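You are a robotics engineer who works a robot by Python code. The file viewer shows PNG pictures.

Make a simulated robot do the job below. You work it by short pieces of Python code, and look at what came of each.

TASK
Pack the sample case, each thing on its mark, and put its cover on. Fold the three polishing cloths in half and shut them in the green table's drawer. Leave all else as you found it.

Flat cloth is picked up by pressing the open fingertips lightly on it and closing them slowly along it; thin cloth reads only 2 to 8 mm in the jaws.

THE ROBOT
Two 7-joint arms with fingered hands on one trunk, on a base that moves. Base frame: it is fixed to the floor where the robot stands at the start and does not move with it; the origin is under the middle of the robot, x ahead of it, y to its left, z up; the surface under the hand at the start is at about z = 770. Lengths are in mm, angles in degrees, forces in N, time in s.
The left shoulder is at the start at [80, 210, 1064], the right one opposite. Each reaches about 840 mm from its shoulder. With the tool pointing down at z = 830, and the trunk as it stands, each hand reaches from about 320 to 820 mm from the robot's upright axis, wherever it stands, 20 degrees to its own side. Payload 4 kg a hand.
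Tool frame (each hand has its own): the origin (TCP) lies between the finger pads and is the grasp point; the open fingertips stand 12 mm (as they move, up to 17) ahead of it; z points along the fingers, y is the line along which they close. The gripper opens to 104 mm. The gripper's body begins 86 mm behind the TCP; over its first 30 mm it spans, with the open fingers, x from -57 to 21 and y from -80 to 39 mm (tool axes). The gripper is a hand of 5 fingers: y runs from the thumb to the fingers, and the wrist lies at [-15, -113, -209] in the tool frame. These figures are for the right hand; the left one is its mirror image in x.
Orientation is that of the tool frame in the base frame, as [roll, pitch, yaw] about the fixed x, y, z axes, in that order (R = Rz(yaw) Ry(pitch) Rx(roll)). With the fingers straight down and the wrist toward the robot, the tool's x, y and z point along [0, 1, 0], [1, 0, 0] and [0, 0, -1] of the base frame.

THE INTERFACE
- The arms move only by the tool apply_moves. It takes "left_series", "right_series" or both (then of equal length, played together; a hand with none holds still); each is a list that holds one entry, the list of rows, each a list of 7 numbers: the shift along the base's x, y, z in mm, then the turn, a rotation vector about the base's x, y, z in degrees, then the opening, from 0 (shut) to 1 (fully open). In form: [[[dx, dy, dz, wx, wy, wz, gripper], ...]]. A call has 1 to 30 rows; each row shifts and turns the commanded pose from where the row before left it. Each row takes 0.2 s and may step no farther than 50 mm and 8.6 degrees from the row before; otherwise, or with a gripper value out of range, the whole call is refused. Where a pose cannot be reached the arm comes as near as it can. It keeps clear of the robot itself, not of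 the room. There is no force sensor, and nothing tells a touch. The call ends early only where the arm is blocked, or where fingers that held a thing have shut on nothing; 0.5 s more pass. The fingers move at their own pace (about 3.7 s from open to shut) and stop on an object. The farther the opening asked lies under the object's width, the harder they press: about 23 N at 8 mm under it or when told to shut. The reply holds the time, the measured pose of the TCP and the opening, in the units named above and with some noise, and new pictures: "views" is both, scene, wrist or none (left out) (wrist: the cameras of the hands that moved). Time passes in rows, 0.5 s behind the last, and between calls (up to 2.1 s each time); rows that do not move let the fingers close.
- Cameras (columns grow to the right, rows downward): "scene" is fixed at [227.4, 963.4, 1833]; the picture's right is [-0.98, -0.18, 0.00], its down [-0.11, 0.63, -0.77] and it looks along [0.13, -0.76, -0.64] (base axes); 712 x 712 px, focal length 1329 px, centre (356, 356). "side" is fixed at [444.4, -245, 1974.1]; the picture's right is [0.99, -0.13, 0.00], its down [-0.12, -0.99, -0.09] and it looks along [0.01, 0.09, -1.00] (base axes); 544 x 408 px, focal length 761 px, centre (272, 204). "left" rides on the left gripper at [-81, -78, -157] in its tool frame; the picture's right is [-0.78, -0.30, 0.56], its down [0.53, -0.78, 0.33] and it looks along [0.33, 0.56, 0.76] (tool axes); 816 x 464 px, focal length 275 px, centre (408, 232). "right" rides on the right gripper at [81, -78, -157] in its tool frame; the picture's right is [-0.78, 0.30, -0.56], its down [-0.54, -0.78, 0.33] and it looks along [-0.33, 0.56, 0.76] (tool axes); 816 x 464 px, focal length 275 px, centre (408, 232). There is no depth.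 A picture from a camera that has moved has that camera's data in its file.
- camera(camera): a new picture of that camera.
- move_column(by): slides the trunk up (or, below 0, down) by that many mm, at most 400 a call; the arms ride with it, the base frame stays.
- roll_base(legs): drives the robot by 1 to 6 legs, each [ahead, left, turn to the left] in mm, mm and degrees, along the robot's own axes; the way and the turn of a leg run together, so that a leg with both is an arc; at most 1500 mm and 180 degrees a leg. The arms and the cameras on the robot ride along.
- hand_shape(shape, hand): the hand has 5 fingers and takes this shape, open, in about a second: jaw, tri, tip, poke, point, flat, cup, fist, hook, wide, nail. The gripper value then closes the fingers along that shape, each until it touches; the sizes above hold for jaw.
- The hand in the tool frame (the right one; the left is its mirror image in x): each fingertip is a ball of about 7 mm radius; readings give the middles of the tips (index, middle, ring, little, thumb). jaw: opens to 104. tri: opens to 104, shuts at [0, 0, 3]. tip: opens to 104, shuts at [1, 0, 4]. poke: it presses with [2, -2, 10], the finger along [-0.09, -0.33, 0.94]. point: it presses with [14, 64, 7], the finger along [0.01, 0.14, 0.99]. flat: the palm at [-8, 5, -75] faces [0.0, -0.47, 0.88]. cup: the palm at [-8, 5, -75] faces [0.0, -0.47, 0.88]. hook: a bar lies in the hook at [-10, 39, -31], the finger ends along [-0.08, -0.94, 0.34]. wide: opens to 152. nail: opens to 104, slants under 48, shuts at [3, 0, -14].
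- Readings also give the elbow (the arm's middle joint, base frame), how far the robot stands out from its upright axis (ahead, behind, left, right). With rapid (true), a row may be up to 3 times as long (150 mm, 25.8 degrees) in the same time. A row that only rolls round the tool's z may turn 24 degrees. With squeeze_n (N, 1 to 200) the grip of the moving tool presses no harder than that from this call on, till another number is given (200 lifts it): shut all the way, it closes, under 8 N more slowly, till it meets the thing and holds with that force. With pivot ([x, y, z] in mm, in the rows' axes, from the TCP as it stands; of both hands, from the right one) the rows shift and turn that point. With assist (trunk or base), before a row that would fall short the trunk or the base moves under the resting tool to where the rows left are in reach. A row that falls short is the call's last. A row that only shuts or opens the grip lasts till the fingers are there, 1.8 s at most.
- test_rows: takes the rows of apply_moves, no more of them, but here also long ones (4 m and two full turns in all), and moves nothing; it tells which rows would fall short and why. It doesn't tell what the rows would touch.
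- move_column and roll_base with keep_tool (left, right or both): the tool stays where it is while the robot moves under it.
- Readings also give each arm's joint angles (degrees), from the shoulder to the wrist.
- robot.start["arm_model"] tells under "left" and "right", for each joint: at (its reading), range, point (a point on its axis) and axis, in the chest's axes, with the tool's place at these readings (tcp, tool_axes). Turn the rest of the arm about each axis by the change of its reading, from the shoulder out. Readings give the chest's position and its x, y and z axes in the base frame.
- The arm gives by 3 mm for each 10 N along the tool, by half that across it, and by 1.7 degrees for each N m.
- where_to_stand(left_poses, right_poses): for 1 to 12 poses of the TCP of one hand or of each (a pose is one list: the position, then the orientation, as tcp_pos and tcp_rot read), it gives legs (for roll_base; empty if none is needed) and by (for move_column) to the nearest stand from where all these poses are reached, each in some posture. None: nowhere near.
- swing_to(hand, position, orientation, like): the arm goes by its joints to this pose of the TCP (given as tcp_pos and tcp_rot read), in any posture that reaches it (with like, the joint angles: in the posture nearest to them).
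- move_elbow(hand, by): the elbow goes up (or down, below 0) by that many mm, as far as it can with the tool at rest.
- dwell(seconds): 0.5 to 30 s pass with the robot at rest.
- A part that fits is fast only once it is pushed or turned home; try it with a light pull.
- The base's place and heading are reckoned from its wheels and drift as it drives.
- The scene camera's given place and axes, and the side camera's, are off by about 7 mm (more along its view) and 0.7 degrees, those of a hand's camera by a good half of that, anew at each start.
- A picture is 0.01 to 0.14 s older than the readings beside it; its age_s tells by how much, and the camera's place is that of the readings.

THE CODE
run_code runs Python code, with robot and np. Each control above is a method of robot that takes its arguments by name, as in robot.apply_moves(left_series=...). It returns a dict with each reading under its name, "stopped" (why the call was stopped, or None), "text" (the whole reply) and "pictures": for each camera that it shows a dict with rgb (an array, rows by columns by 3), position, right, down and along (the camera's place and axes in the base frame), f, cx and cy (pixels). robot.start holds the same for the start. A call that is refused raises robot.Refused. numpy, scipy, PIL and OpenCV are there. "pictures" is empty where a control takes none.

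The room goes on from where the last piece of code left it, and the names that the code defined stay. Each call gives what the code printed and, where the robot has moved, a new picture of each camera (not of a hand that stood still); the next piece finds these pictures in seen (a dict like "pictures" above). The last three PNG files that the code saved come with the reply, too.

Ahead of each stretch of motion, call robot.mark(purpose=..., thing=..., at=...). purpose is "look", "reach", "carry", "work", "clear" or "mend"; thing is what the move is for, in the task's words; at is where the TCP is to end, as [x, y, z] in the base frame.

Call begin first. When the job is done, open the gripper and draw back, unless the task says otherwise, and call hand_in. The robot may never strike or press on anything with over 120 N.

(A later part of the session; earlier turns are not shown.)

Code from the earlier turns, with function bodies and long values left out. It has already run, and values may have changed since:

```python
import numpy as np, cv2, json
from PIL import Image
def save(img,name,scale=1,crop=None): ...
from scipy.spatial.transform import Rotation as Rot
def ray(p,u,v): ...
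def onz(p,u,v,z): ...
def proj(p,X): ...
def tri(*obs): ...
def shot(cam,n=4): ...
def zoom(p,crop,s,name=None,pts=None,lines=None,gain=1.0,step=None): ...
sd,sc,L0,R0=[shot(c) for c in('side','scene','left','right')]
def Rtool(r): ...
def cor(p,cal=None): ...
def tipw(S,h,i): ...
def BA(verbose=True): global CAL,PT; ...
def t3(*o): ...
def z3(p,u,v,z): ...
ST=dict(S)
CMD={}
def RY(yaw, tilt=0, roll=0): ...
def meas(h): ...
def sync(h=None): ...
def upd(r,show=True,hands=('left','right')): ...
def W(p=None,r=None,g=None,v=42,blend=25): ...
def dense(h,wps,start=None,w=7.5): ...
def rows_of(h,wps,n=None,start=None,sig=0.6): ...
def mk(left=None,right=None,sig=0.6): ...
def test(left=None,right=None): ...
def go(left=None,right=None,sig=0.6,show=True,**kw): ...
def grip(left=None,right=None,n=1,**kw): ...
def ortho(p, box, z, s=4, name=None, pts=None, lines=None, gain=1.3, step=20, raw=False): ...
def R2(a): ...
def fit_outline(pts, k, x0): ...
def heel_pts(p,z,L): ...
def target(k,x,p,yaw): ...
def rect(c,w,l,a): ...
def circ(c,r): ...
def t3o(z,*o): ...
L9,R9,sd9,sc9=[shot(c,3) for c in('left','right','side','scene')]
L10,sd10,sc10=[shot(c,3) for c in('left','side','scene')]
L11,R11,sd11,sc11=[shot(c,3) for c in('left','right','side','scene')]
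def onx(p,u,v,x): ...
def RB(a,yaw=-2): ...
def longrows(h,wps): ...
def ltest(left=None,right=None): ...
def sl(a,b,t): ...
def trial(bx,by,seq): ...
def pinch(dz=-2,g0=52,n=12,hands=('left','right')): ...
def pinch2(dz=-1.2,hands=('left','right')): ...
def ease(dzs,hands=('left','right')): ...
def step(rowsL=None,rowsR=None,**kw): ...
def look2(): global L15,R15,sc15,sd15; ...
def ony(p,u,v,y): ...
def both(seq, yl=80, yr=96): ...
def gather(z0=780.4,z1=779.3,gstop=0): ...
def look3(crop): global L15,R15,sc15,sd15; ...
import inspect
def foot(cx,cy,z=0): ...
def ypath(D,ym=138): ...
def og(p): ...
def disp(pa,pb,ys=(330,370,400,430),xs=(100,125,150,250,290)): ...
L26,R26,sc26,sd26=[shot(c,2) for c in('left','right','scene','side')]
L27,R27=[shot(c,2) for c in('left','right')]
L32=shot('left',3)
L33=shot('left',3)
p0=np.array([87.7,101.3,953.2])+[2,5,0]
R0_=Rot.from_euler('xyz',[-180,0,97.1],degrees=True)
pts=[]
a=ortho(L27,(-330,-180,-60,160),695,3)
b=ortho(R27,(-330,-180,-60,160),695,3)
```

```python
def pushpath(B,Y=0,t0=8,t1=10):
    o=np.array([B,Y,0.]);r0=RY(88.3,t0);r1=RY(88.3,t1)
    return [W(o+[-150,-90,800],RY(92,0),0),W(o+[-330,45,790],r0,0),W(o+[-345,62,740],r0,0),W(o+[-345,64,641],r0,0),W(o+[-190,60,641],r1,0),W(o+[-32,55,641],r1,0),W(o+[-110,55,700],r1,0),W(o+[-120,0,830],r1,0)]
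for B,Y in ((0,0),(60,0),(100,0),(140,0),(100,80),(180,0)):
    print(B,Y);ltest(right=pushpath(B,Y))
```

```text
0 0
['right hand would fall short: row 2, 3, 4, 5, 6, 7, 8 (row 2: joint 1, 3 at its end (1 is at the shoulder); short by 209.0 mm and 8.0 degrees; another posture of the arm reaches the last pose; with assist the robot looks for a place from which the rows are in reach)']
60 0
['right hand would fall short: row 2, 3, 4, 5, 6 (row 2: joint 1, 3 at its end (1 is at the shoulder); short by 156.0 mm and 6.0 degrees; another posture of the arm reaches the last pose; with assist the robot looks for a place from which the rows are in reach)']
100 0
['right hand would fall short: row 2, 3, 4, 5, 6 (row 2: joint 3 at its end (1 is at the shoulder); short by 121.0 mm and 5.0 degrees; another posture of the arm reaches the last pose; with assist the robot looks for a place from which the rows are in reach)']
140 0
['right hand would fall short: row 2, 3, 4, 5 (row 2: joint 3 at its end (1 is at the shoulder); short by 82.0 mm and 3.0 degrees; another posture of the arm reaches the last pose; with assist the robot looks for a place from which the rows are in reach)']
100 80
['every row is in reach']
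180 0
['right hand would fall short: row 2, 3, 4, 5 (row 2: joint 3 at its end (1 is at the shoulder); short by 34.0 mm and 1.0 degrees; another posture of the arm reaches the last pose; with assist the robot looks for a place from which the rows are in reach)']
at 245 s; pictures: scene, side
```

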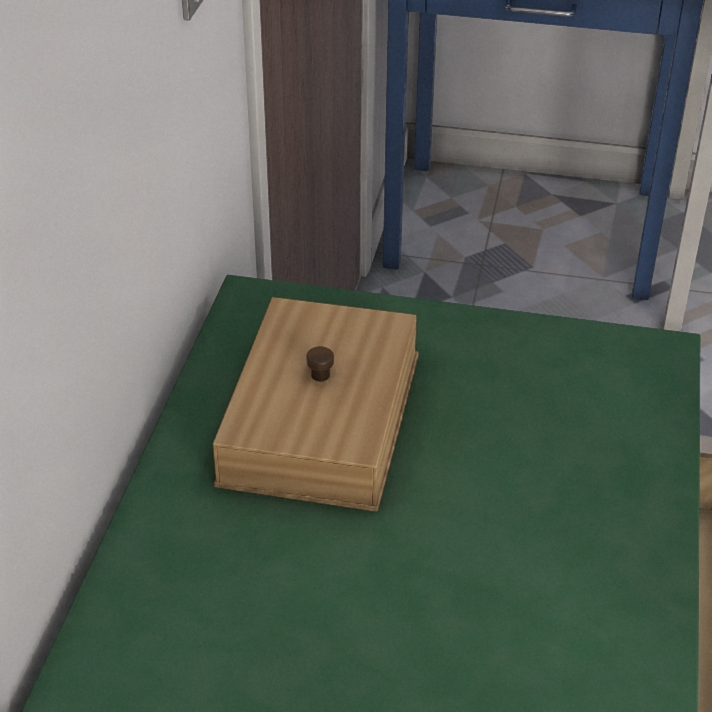

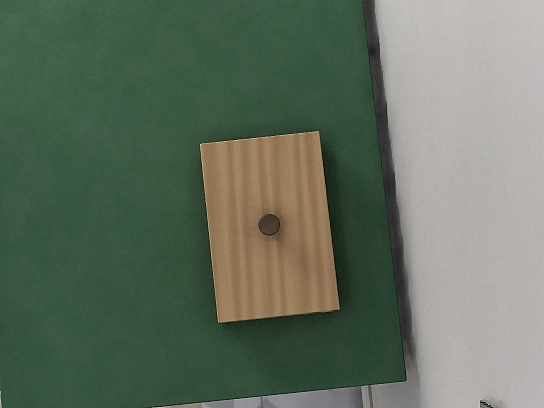

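```python
lp=[W([-121,233,700],None,None),W([-118,240,790],RY(85,0)),W([-90,370,880],RY(90,0),62)]
for B,Y in ((100,80),(100,120),(80,100),(80,150),(120,100),(140,100),(140,150)):
    rp=pushpath(B,Y);rp[0]=W([-100,-60,820],RY(92,0),0)
    print(B,Y);ltest(left=lp+[lp[-1]]*(len(rp)-3),right=rp)
```

```text
100 80
['right hand would fall short: row 2, 3, 4, 5 (row 2: joint 3 at its end (1 is at the shoulder); short by 151.0 mm and 6.0 degrees; another posture of the arm reaches the last pose; with assist the robot looks for a place from which the rows are in reach)', 'left fingertips at the last pose, as now bent (base frame): [[-68.0, 361.0, 875.0], [-68.0, 378.0, 875.0], [-67.0, 395.0, 879.0], [-65.0, 410.0, 891.0], [-113.0, 367.0, 876.0]]']
100 120
['right hand would fall short: row 2, 3, 4, 5 (row 2: joint 3 at its end (1 is at the shoulder); short by 166.0 mm and 5.0 degrees; another posture of the arm reaches the last pose; with assist the robot looks for a place from which the rows are in reach)', 'left fingertips at the last pose, as now bent (base frame): [[-68.0, 361.0, 875.0], [-68.0, 378.0, 875.0], [-67.0, 395.0, 879.0], [-65.0, 410.0, 891.0], [-113.0, 367.0, 876.0]]']
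80 100
['right hand would fall short: row 2, 3, 4, 5 (row 2: joint 3 at its end (1 is at the shoulder); short by 178.0 mm and 6.0 degrees; another posture of the arm reaches the last pose; with assist the robot looks for a place from which the rows are in reach)', 'left fingertips at the last pose, as now bent (base frame): [[-68.0, 361.0, 875.0], [-68.0, 378.0, 875.0], [-67.0, 395.0, 879.0], [-65.0, 410.0, 891.0], [-113.0, 367.0, 876.0]]']
80 150
['right hand would fall short: row 2, 3 (row 2: joint 3 at its end (1 is at the shoulder); short by 198.0 mm and 6.0 degrees; another posture of the arm reaches the last pose; with assist the robot looks for a place from which the rows are in reach)', 'left fingertips at the last pose, as now bent (base frame): [[-68.0, 361.0, 875.0], [-68.0, 378.0, 875.0], [-67.0, 395.0, 879.0], [-65.0, 410.0, 891.0], [-113.0, 367.0, 876.0]]']
120 100
['right hand would fall short: row 2, 3, 4, 5 (row 2: joint 3 at its end (1 is at the shoulder); short by 136.0 mm and 6.0 degrees; another posture of the arm reaches the last pose; with assist the robot looks for a place from which the rows are in reach)', 'left fingertips at the last pose, as now bent (base frame): [[-68.0, 361.0, 875.0], [-68.0, 378.0, 875.0], [-67.0, 395.0, 879.0], [-65.0, 410.0, 891.0], [-113.0, 367.0, 876.0]]']
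140 100
['every row is in reach', 'left fingertips at the last pose, as now bent (base frame): [[-68.0, 361.0, 875.0], [-68.0, 378.0, 875.0], [-67.0, 395.0, 879.0], [-65.0, 410.0, 891.0], [-113.0, 367.0, 876.0]]']
140 150
['every row is in reach', 'left fingertips at the last pose, as now bent (base frame): [[-68.0, 361.0, 875.0], [-68.0, 378.0, 875.0], [-67.0, 395.0, 879.0], [-65.0, 410.0, 891.0], [-113.0, 367.0, 876.0]]']
at 245 s; pictures: scene, side
```

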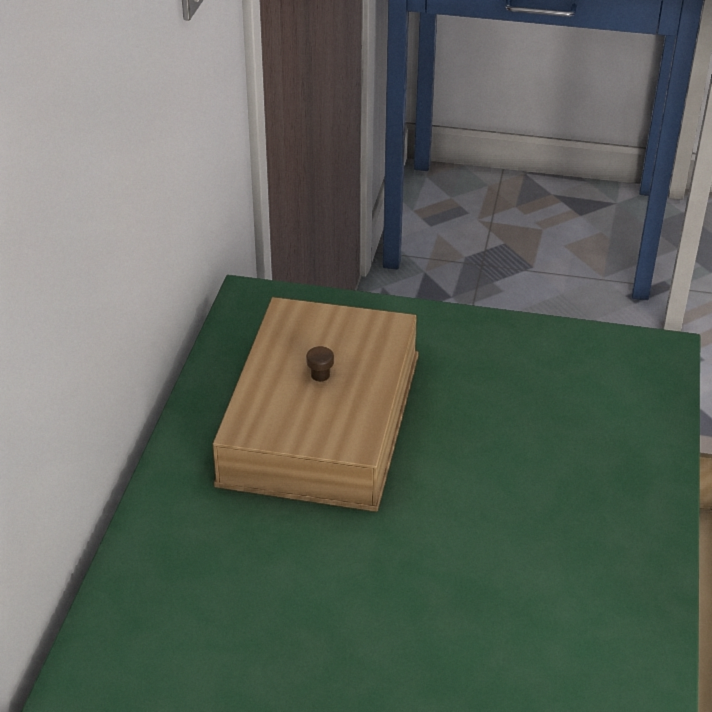

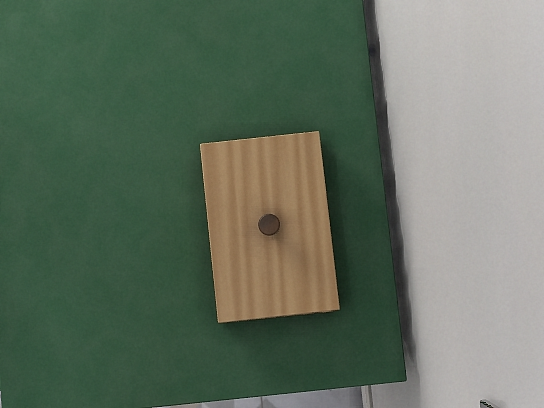

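```python
B,Y=150,130;o=np.array([B,Y,0.]);r0=RY(88.3,8);r1=RY(88.3,10)
lp=[W([-121,233,700],None,None,v=14),W([-116,245,800],RY(85,0),v=36),W([-90,420,890],RY(90,0),62)]
rp=[W([-88,-120,780],None,None,v=8),W([-110,-30,805],RY(92,2),15,v=36),W(o+[-340,60,795],r0,0)]
rest=[W(o+[-345,62,740],r0,0),W(o+[-345,64,641],r0,0),W(o+[-190,60,641],r1,0),W(o+[-32,55,641],r1,0),W(o+[-110,55,700],r1,0),W(o+[-150,0,830],r1,0)]
ltest(left=lp+[lp[-1]]*len(rest),right=rp+rest)
D=mk(lp,rp,0.6);print({h:len(v[0]) for h,v in D.items()})
for h,v in D.items(): print(h,np.round(CMD[h][0]+np.cumsum(np.array(v[0])[:,:3],0)).tolist())
```

```text
['every row is in reach', 'left fingertips at the last pose, as now bent (base frame): [[-68.0, 411.0, 885.0], [-68.0, 428.0, 885.0], [-67.0, 445.0, 889.0], [-65.0, 460.0, 901.0], [-113.0, 417.0, 886.0]]']
{'left': 12, 'right': 12}
left [[-122.0, 233.0, 672.0], [-122.0, 233.0, 683.0], [-121.0, 234.0, 699.0], [-120.0, 236.0, 726.0], [-118.0, 240.0, 760.0], [-116.0, 249.0, 791.0], [-112.0, 275.0, 815.0], [-106.0, 310.0, 833.0], [-101.0, 345.0, 852.0], [-96.0, 381.0, 870.0], [-92.0, 410.0, 885.0], [-90.0, 420.0, 890.0]]
right [[-88.0, -125.0, 772.0], [-89.0, -119.0, 777.0], [-93.0, -100.0, 785.0], [-100.0, -70.0, 794.0], [-109.0, -37.0, 801.0], [-121.0, -1.0, 803.0], [-134.0, 36.0, 802.0], [-148.0, 74.0, 800.0], [-161.0, 111.0, 799.0], [-175.0, 148.0, 797.0], [-186.0, 179.0, 795.0], [-190.0, 190.0, 795.0]]
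at 245 s; pictures: scene, side
```

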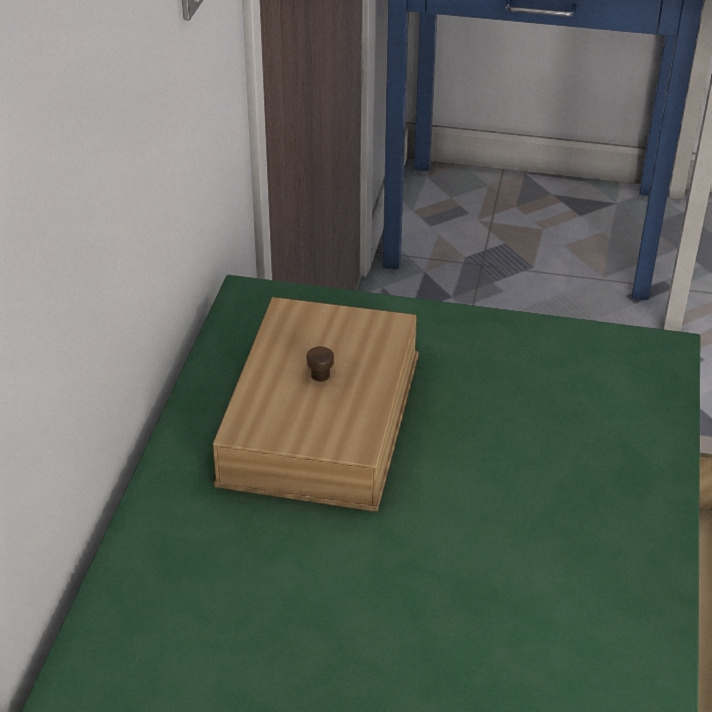

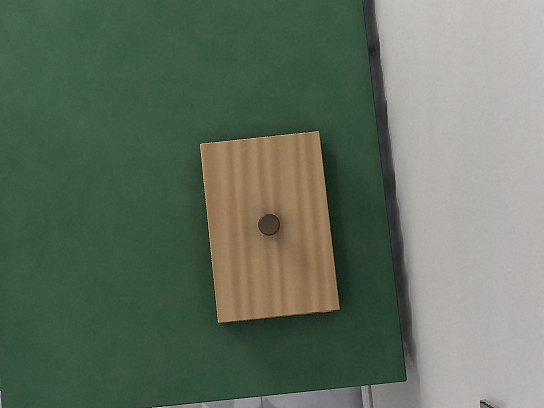

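```python
robot.mark(purpose='reach',thing="green table's drawer",at=[-345,64,641])
go(left=lp,right=rp)
L34,R34=[shot(c,3) for c in('left','right')]
a=ortho(L34,(-250,30,-230,330),664,1.8);b=ortho(R34,(-250,30,-230,330),664,1.8)
Image.fromarray(np.hstack([a,b])).save('b.png')
```

```text
left [-89.4, 416.8, 888.6] [-179.8, 0.0, 89.7] w 59.7 elb [-426.0, 560.9, 943.0] q [-75.8, -35.6, 73.5, 136.3, 23.4, -84.7, 23.6]
right [-188.8, 188.4, 792.9] [172.0, -0.1, 88.5] w 0.0 elb [-299.0, -111.0, 903.0] q [42.9, 17.9, -134.6, 115.2, -33.3, -103.4, 86.4]
t 248.6 chest [-443.9, 182.4, 1183.6] base [-445.4, 180.7, -0.3]
left err [ 0.6 -3.2 -1.4] 0.4
right err [ 1.2 -1.6 -2.1] 0.2
at 249 s; pictures: scene, right, left, side, b.png
```

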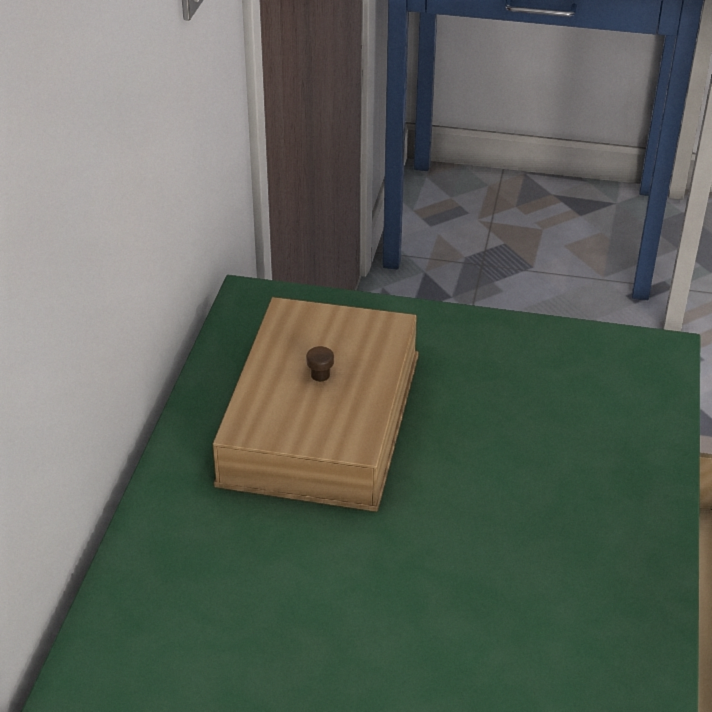

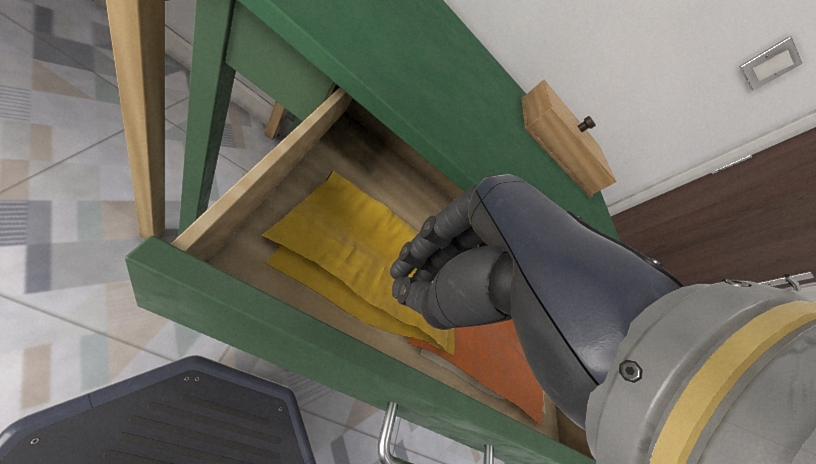

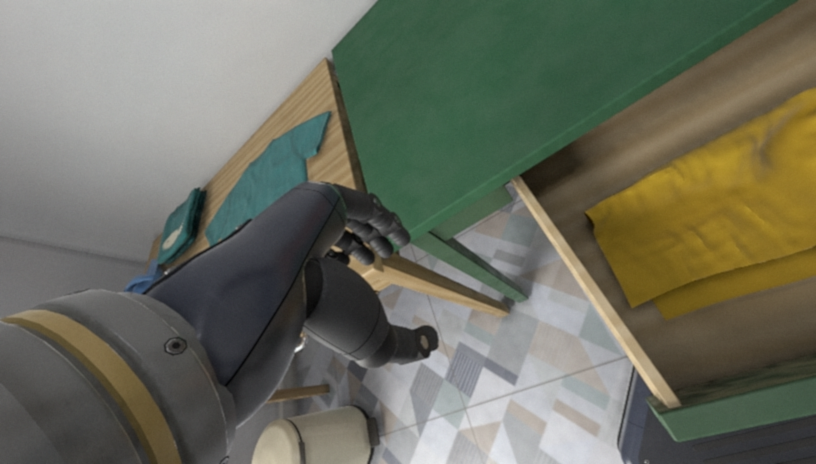

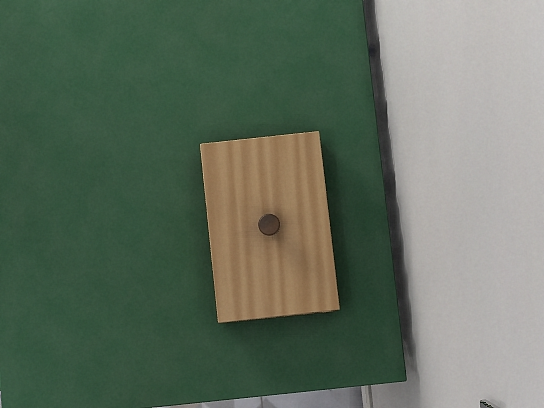

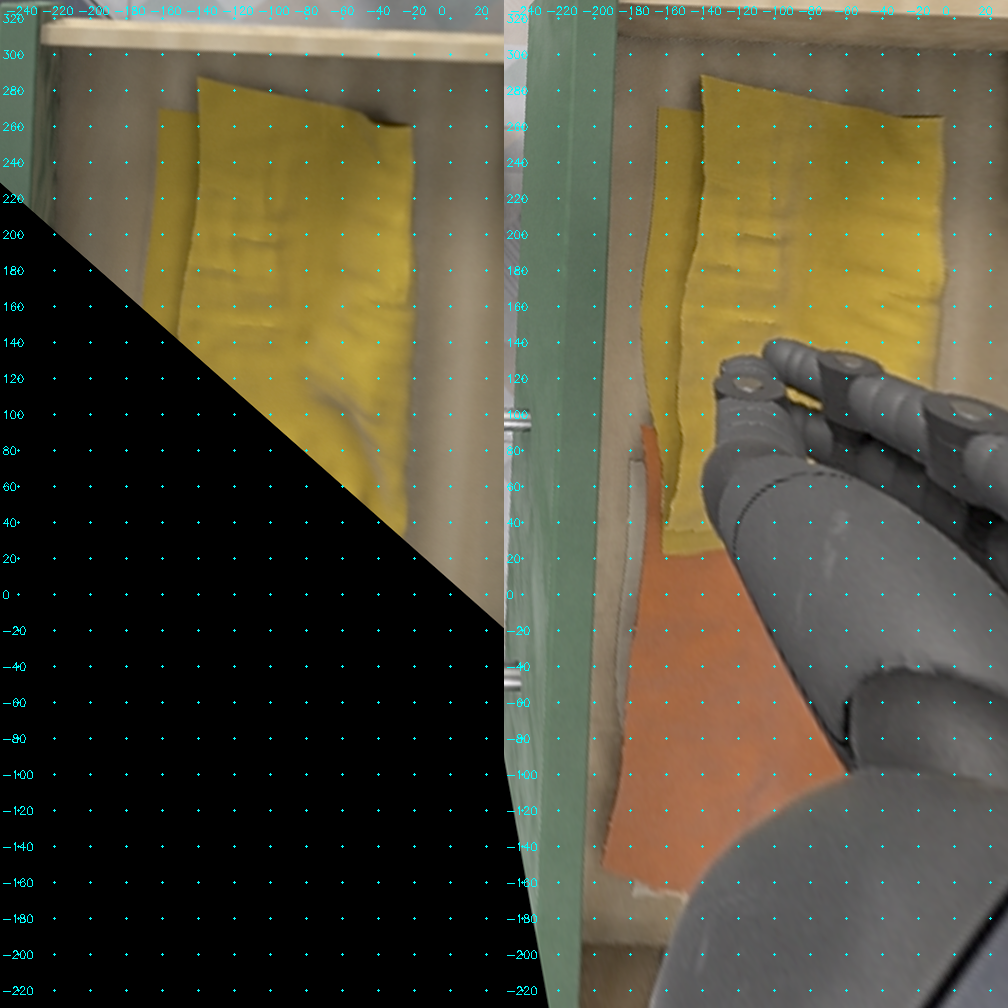

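```python
print('bin foot',np.round(z3(L34,372,430,0)))
r=robot.roll_base(legs=[[-150,-131,0]]);upd(r);sync();print(r['stopped'])
L35,R35=[shot(c,3) for c in('left','right')]
a=ortho(L35,(-340,-200,-40,160),695,3);b=ortho(R35,(-340,-200,-40,160),695,3)
Image.fromarray(np.hstack([a,b])).save('b.png')
```

```text
bin foot [-131. 1251.    0.]
left [-238.8, 290.4, 887.4] [-179.8, -0.2, 90.0] w 59.7 elb [-576.0, 433.0, 943.0] q [-75.7, -35.4, 73.0, 136.4, 22.4, -85.0, 24.2]
right [-339.2, 61.4, 792.8] [172.1, 0.0, 88.3] w 0.0 elb [-452.0, -239.0, 903.0] q [42.9, 18.0, -134.6, 115.3, -33.2, -103.5, 86.4]
t 250.3 chest [-593.6, 57.6, 1183.6] base [-596.6, 53.9, -0.4]
None
at 250 s; pictures: scene, right, left, side, b.png
```

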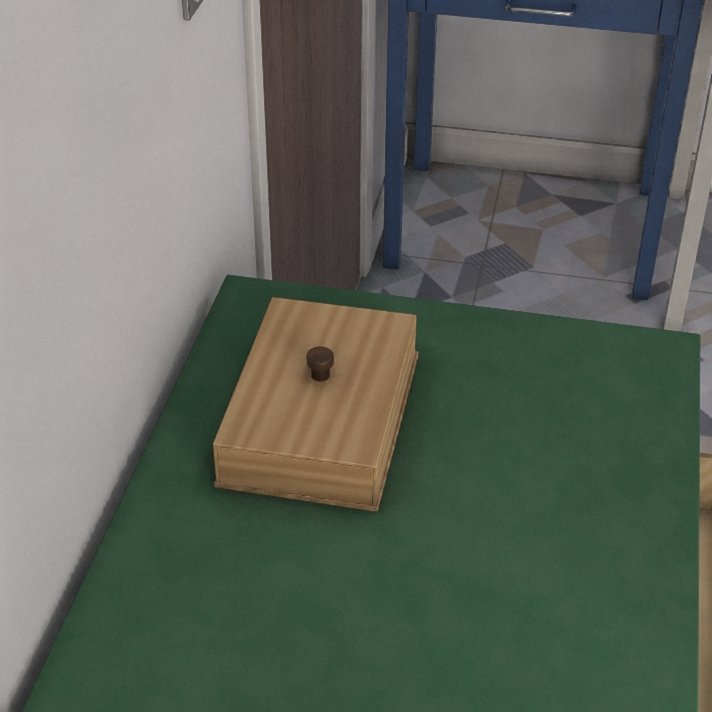

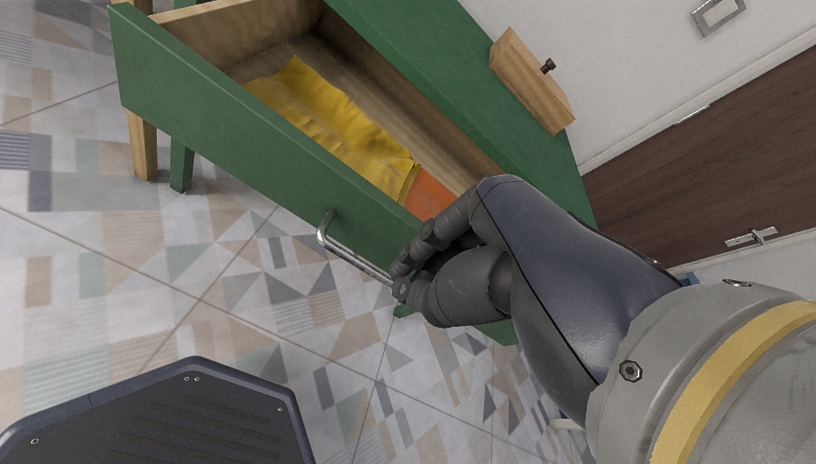

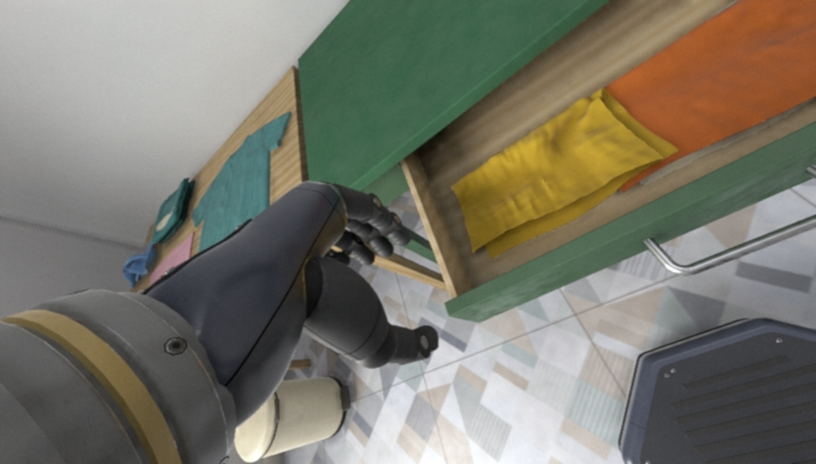

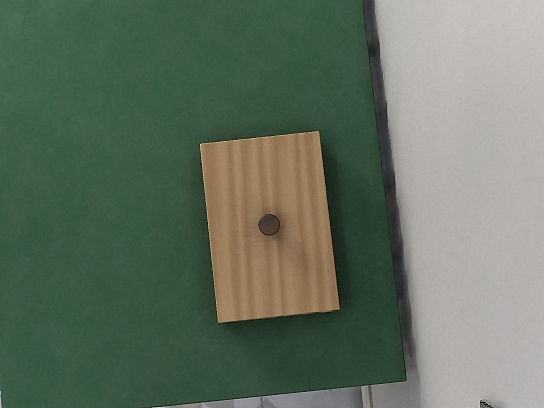

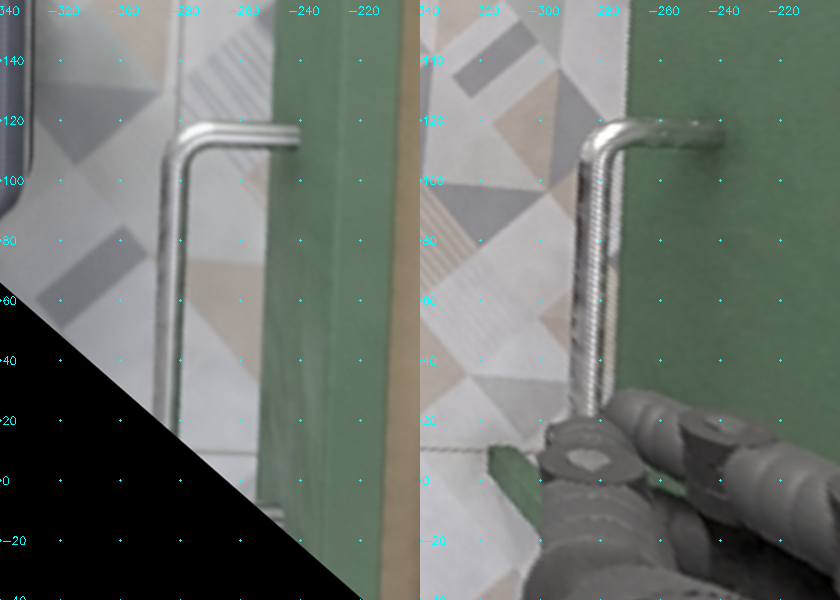

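```python
robot.mark(purpose='work',thing="green table's drawer",at=[-38,56,641])
rp=[W([-346,65,740],r0,0,v=32),W([-346,66,643],r0,0,v=32),W([-318,65,643],r0,0,v=9),W([-110,58,643],r1,0,v=24),W([-72,57,643],r1,0,v=14)]
ltest(right=rp+[W([-30,56,643],r1,0)])
go(right=rp)
L36,R36=[shot(c,3) for c in('left','right')]
a=ortho(L36,(-100,80,-40,160),695,3);b=ortho(R36,(-100,80,-40,160),695,3)
Image.fromarray(np.hstack([a,b])).save('b.png')
Image.fromarray(L36['rgb']).save('a.png');print(ST['right_fingertips'])
```

```text
['every row is in reach']
right [-77.8, 54.4, 640.7] [169.7, -0.3, 88.0] w 0.0 elb [-357.0, -205.0, 936.0] q [9.4, 34.4, -88.4, 59.0, -15.5, -53.6, 91.3]
t 254.8 chest [-596.6, 54.7, 1183.6] base [-596.0, 53.8, -0.4]
right err [-5.8 -2.6 -2.3] 0.5
[[6.6, 5.3, 3.3], [-11.1, -1.5, 3.3], [-29.1, 2.7, -0.1], [-42.9, 6.8, -11.7], [0.8, -5.2, 3.8]]
at 259 s; pictures: scene, right, side, b.png, a.png
```

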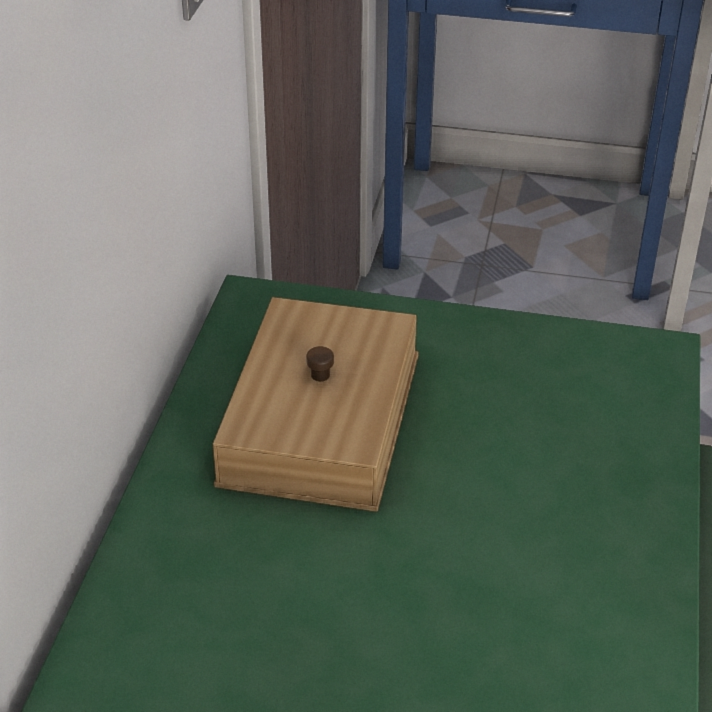

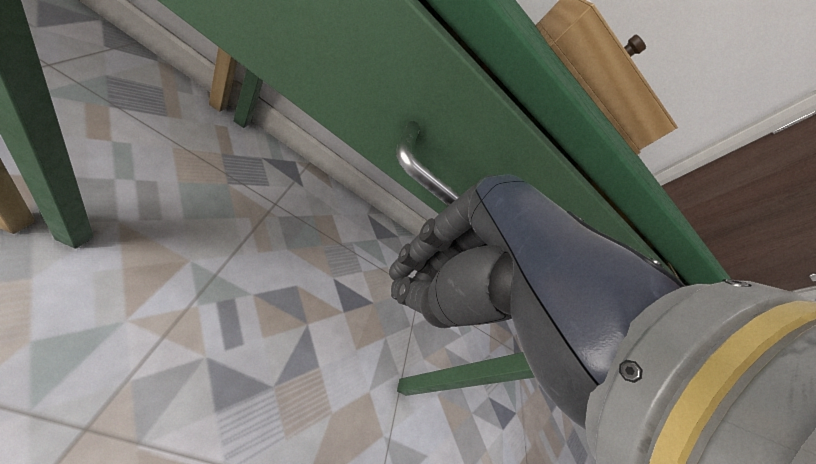

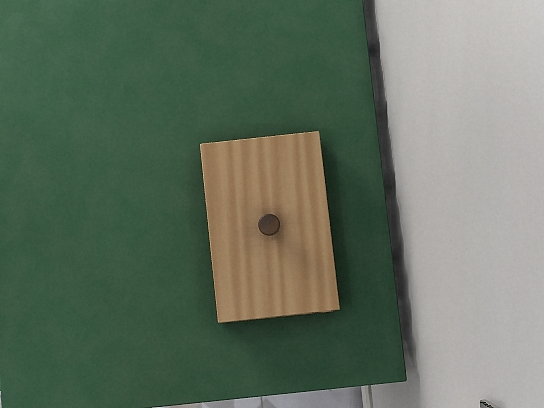

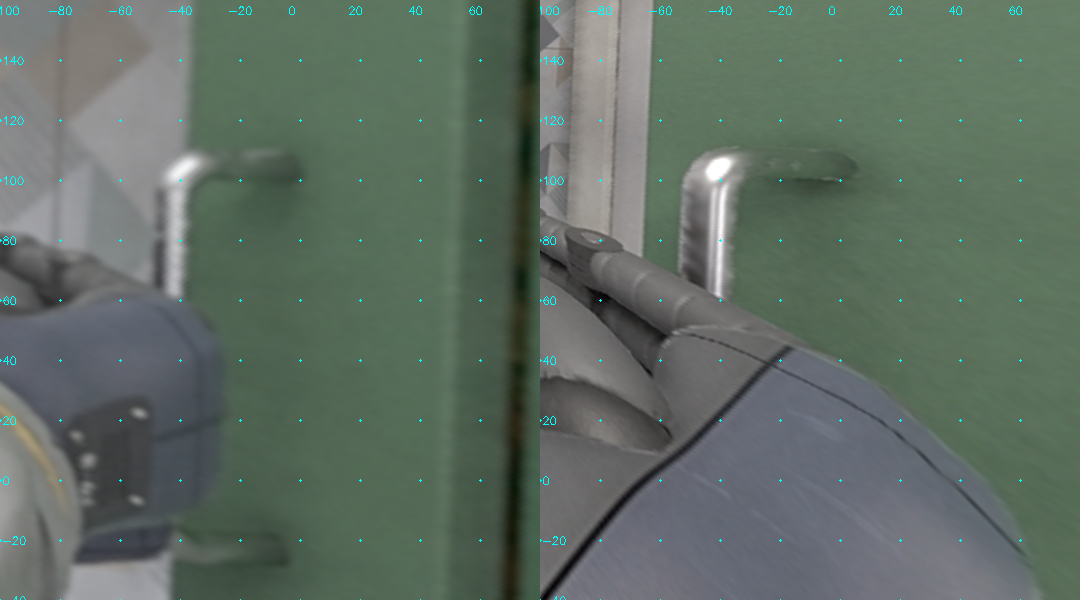

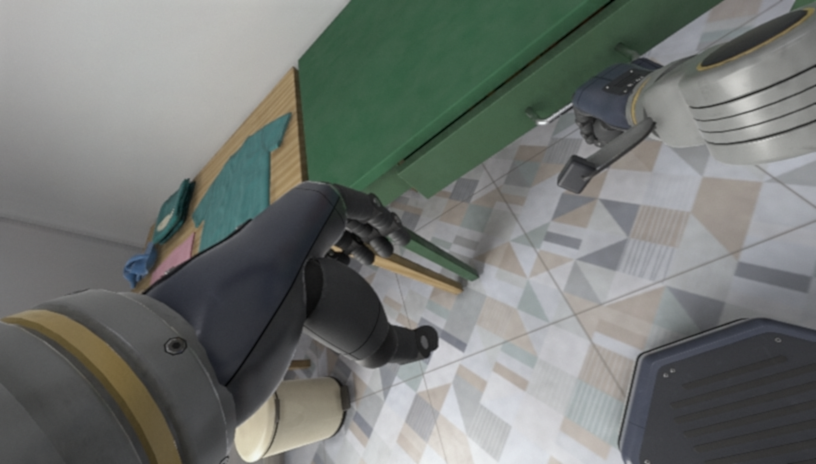

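```python
go(right=[W([-40,54,643],r1,0,v=10),W([-23,53,643],r1,0,v=4)])
L37,R37=[shot(c,3) for c in('left','right')]
a=ortho(L37,(-60,120,-40,160),695,3);b=ortho(R37,(-60,120,-40,160),695,3)
Image.fromarray(np.hstack([a,b])).save('b.png')
zoom(L37,(340,0,680,260),3,'a.png',gain=1.6);print(ST['right_fingertips'])
```

```text
right [-30.5, 52.0, 640.6] [169.5, -0.1, 88.1] w 0.0 elb [-333.0, -187.0, 950.0] q [2.7, 39.4, -83.2, 48.5, -10.9, -46.9, 89.7]
t 263.0 chest [-596.9, 54.9, 1183.6] base [-596.0, 53.8, -0.5]
right err [-7.5 -1.  -2.4] 0.5
[[6.6, 5.3, 3.3], [-11.0, -0.9, 3.6], [-29.1, 2.7, -0.1], [-42.9, 6.8, -11.7], [0.3, -6.7, 3.1]]
at 267 s; pictures: scene, right, side, b.png, a.png
```

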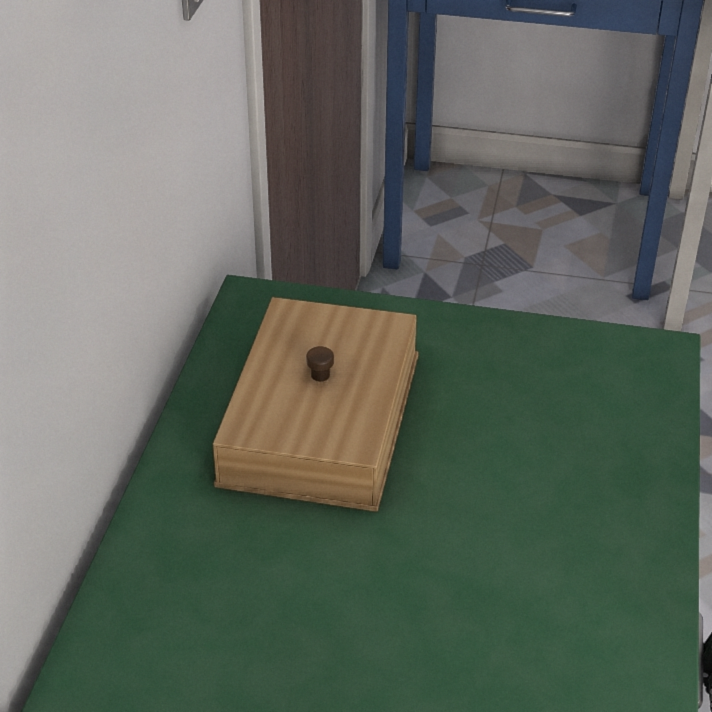

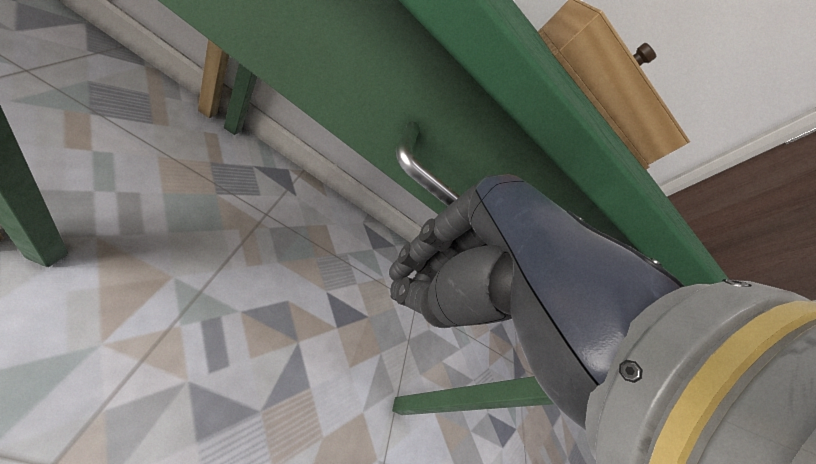

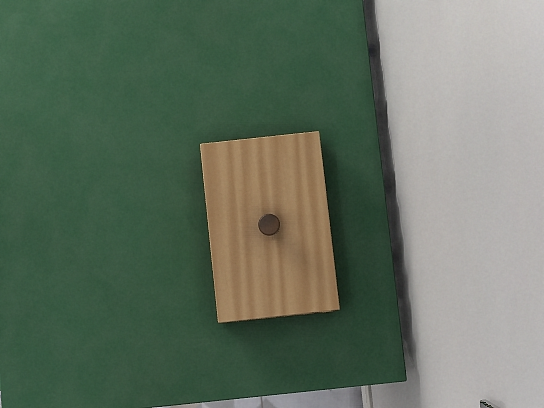

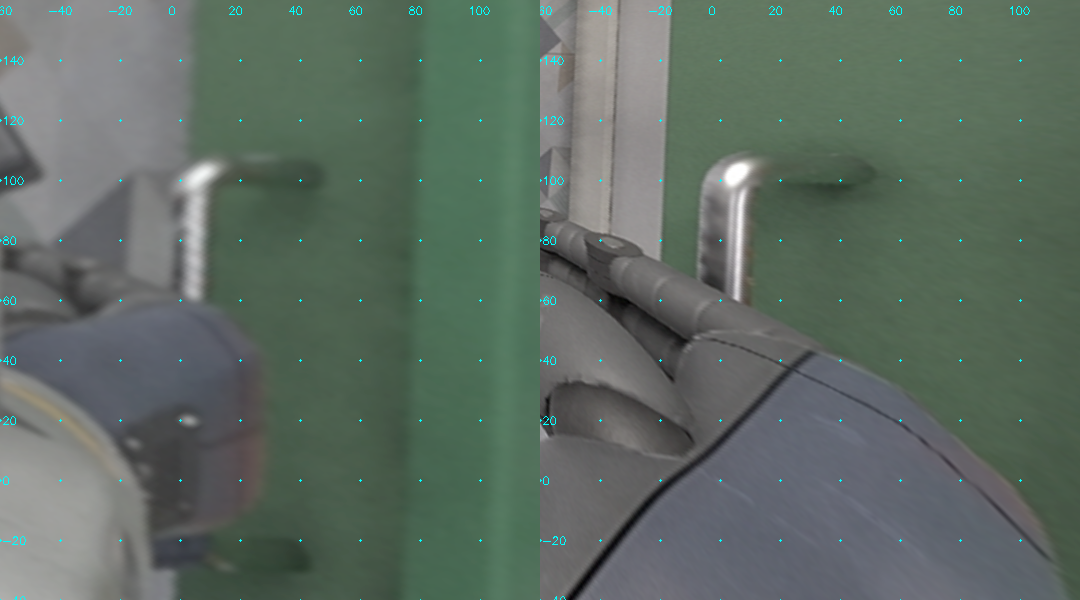

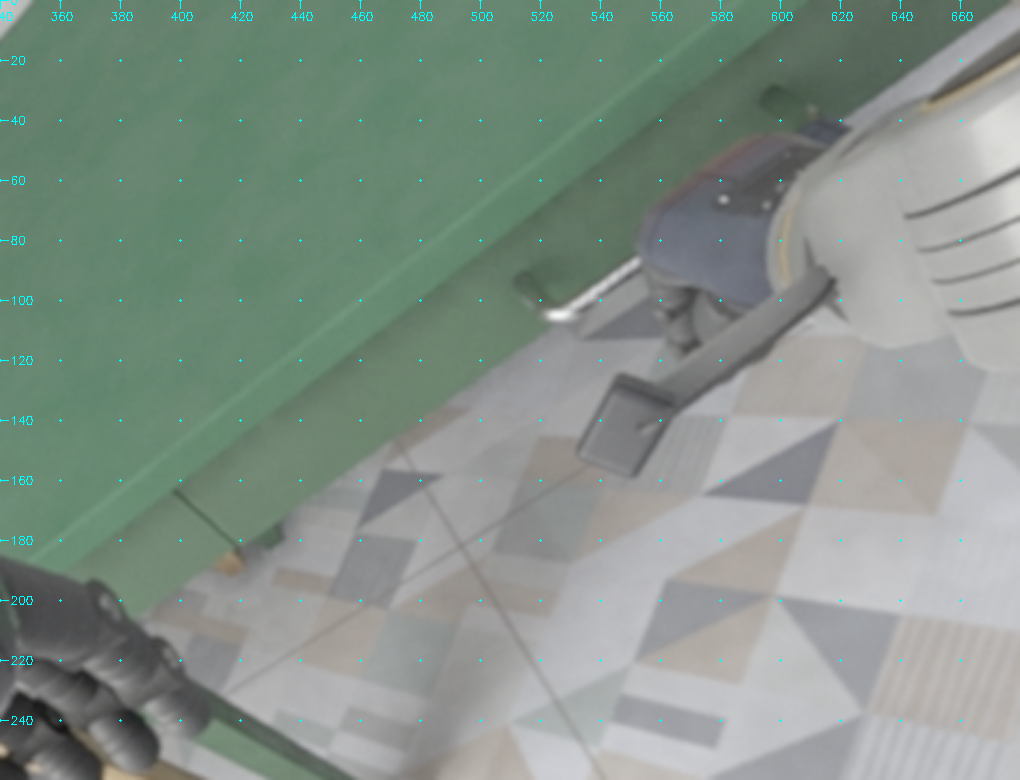

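```python
sc37=shot('scene',6)
ims=[zoom(p,(676,590,712,712),7,gain=1.4) for p in (sc9,sc10,sc11,sc37)]
Image.fromarray(np.hstack(ims)).save('a.png')
for n,p in (('sc9',sc9),('sc10',sc10),('sc11',sc11),('now',sc37)):
    print(n,np.round(p['rgb'][622:632,694:709].astype(float).mean((0,2))).astype(int).tolist())
zoom(L37,(380,140,460,210),12,'b.png',gain=1.6)
```

```text
sc9 [56, 56, 58, 64, 81, 107, 104, 83, 76, 159, 181, 178, 177, 177, 177]
sc10 [55, 56, 57, 64, 81, 106, 103, 83, 75, 158, 181, 178, 178, 178, 177]
sc11 [71, 70, 73, 78, 92, 118, 117, 116, 112, 150, 162, 161, 159, 159, 159]
now [69, 69, 71, 75, 91, 122, 121, 119, 110, 156, 171, 170, 169, 169, 169]
at 267 s; pictures: a.png, b.png
```

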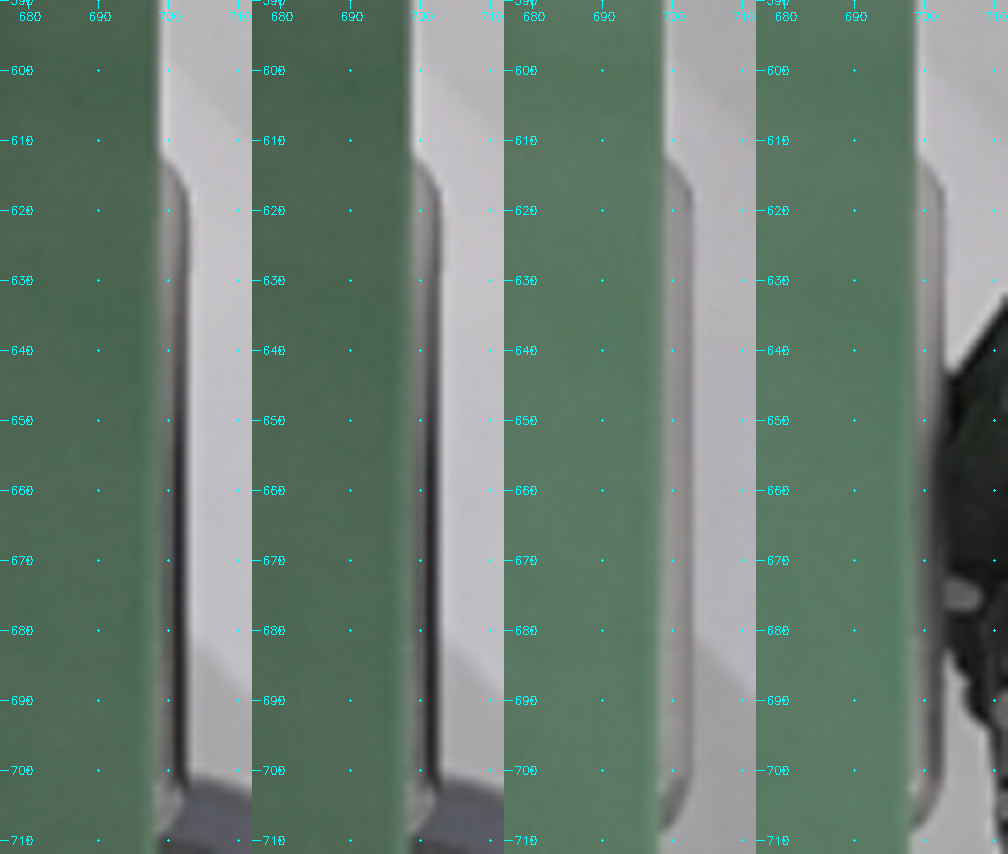

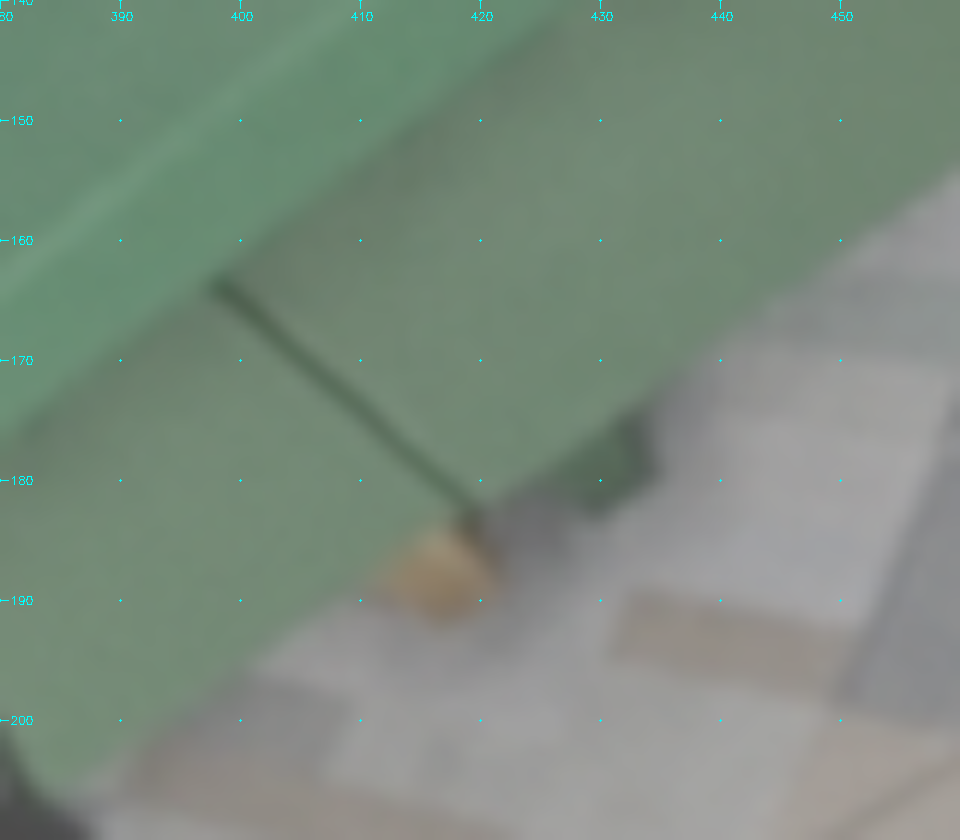

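```python
robot.mark(purpose='clear',thing="green table's drawer",at=[-215,-20,800])
rp=[W([-75,54,645],r1,0,v=18),W([-150,35,700],r1,45,v=26),W([-215,-20,800],RY(90,5),104,v=26)]
lp=[W(None,None,70),W(None,None,90),W(None,None,104)]
ltest(right=rp)
go(left=lp,right=rp)
sc38,sd38,L38,R38=[shot(c,3) for c in('scene','side','left','right')]
print(np.round(sc38['rgb'][622:632,694:709].astype(float).mean((0,2))).astype(int).tolist())
Image.fromarray(np.hstack([sc['rgb'],sc38['rgb']])).save('a.png')
Image.fromarray(np.hstack([sd['rgb'],sd38['rgb']])).save('b.png')
print(ST['left_grip_width'],ST['right_grip_width'])
```

```text
['every row is in reach']
left [-240.4, 289.1, 889.0] [-179.9, -0.3, 90.0] w 95.9 elb [-576.0, 432.0, 942.0] q [-75.8, -35.4, 73.6, 136.4, 22.8, -85.1, 23.9]
right [-216.2, -20.9, 800.5] [174.8, 0.1, 89.7] w 97.5 elb [-427.0, -322.0, 950.0] q [54.8, 37.1, -118.6, 117.2, -8.2, -83.5, 73.2]
t 271.3 chest [-595.9, 54.6, 1183.2] base [-596.0, 53.8, -0.4]
left err [-1.6 -1.3  1.6] 0.1
right err [-1.2 -0.9  0.5] 0.4
[69, 70, 71, 75, 93, 127, 125, 120, 111, 156, 171, 170, 168, 168, 168]
95.9 97.5
at 278 s; pictures: scene, right, left, side, a.png, b.png
```

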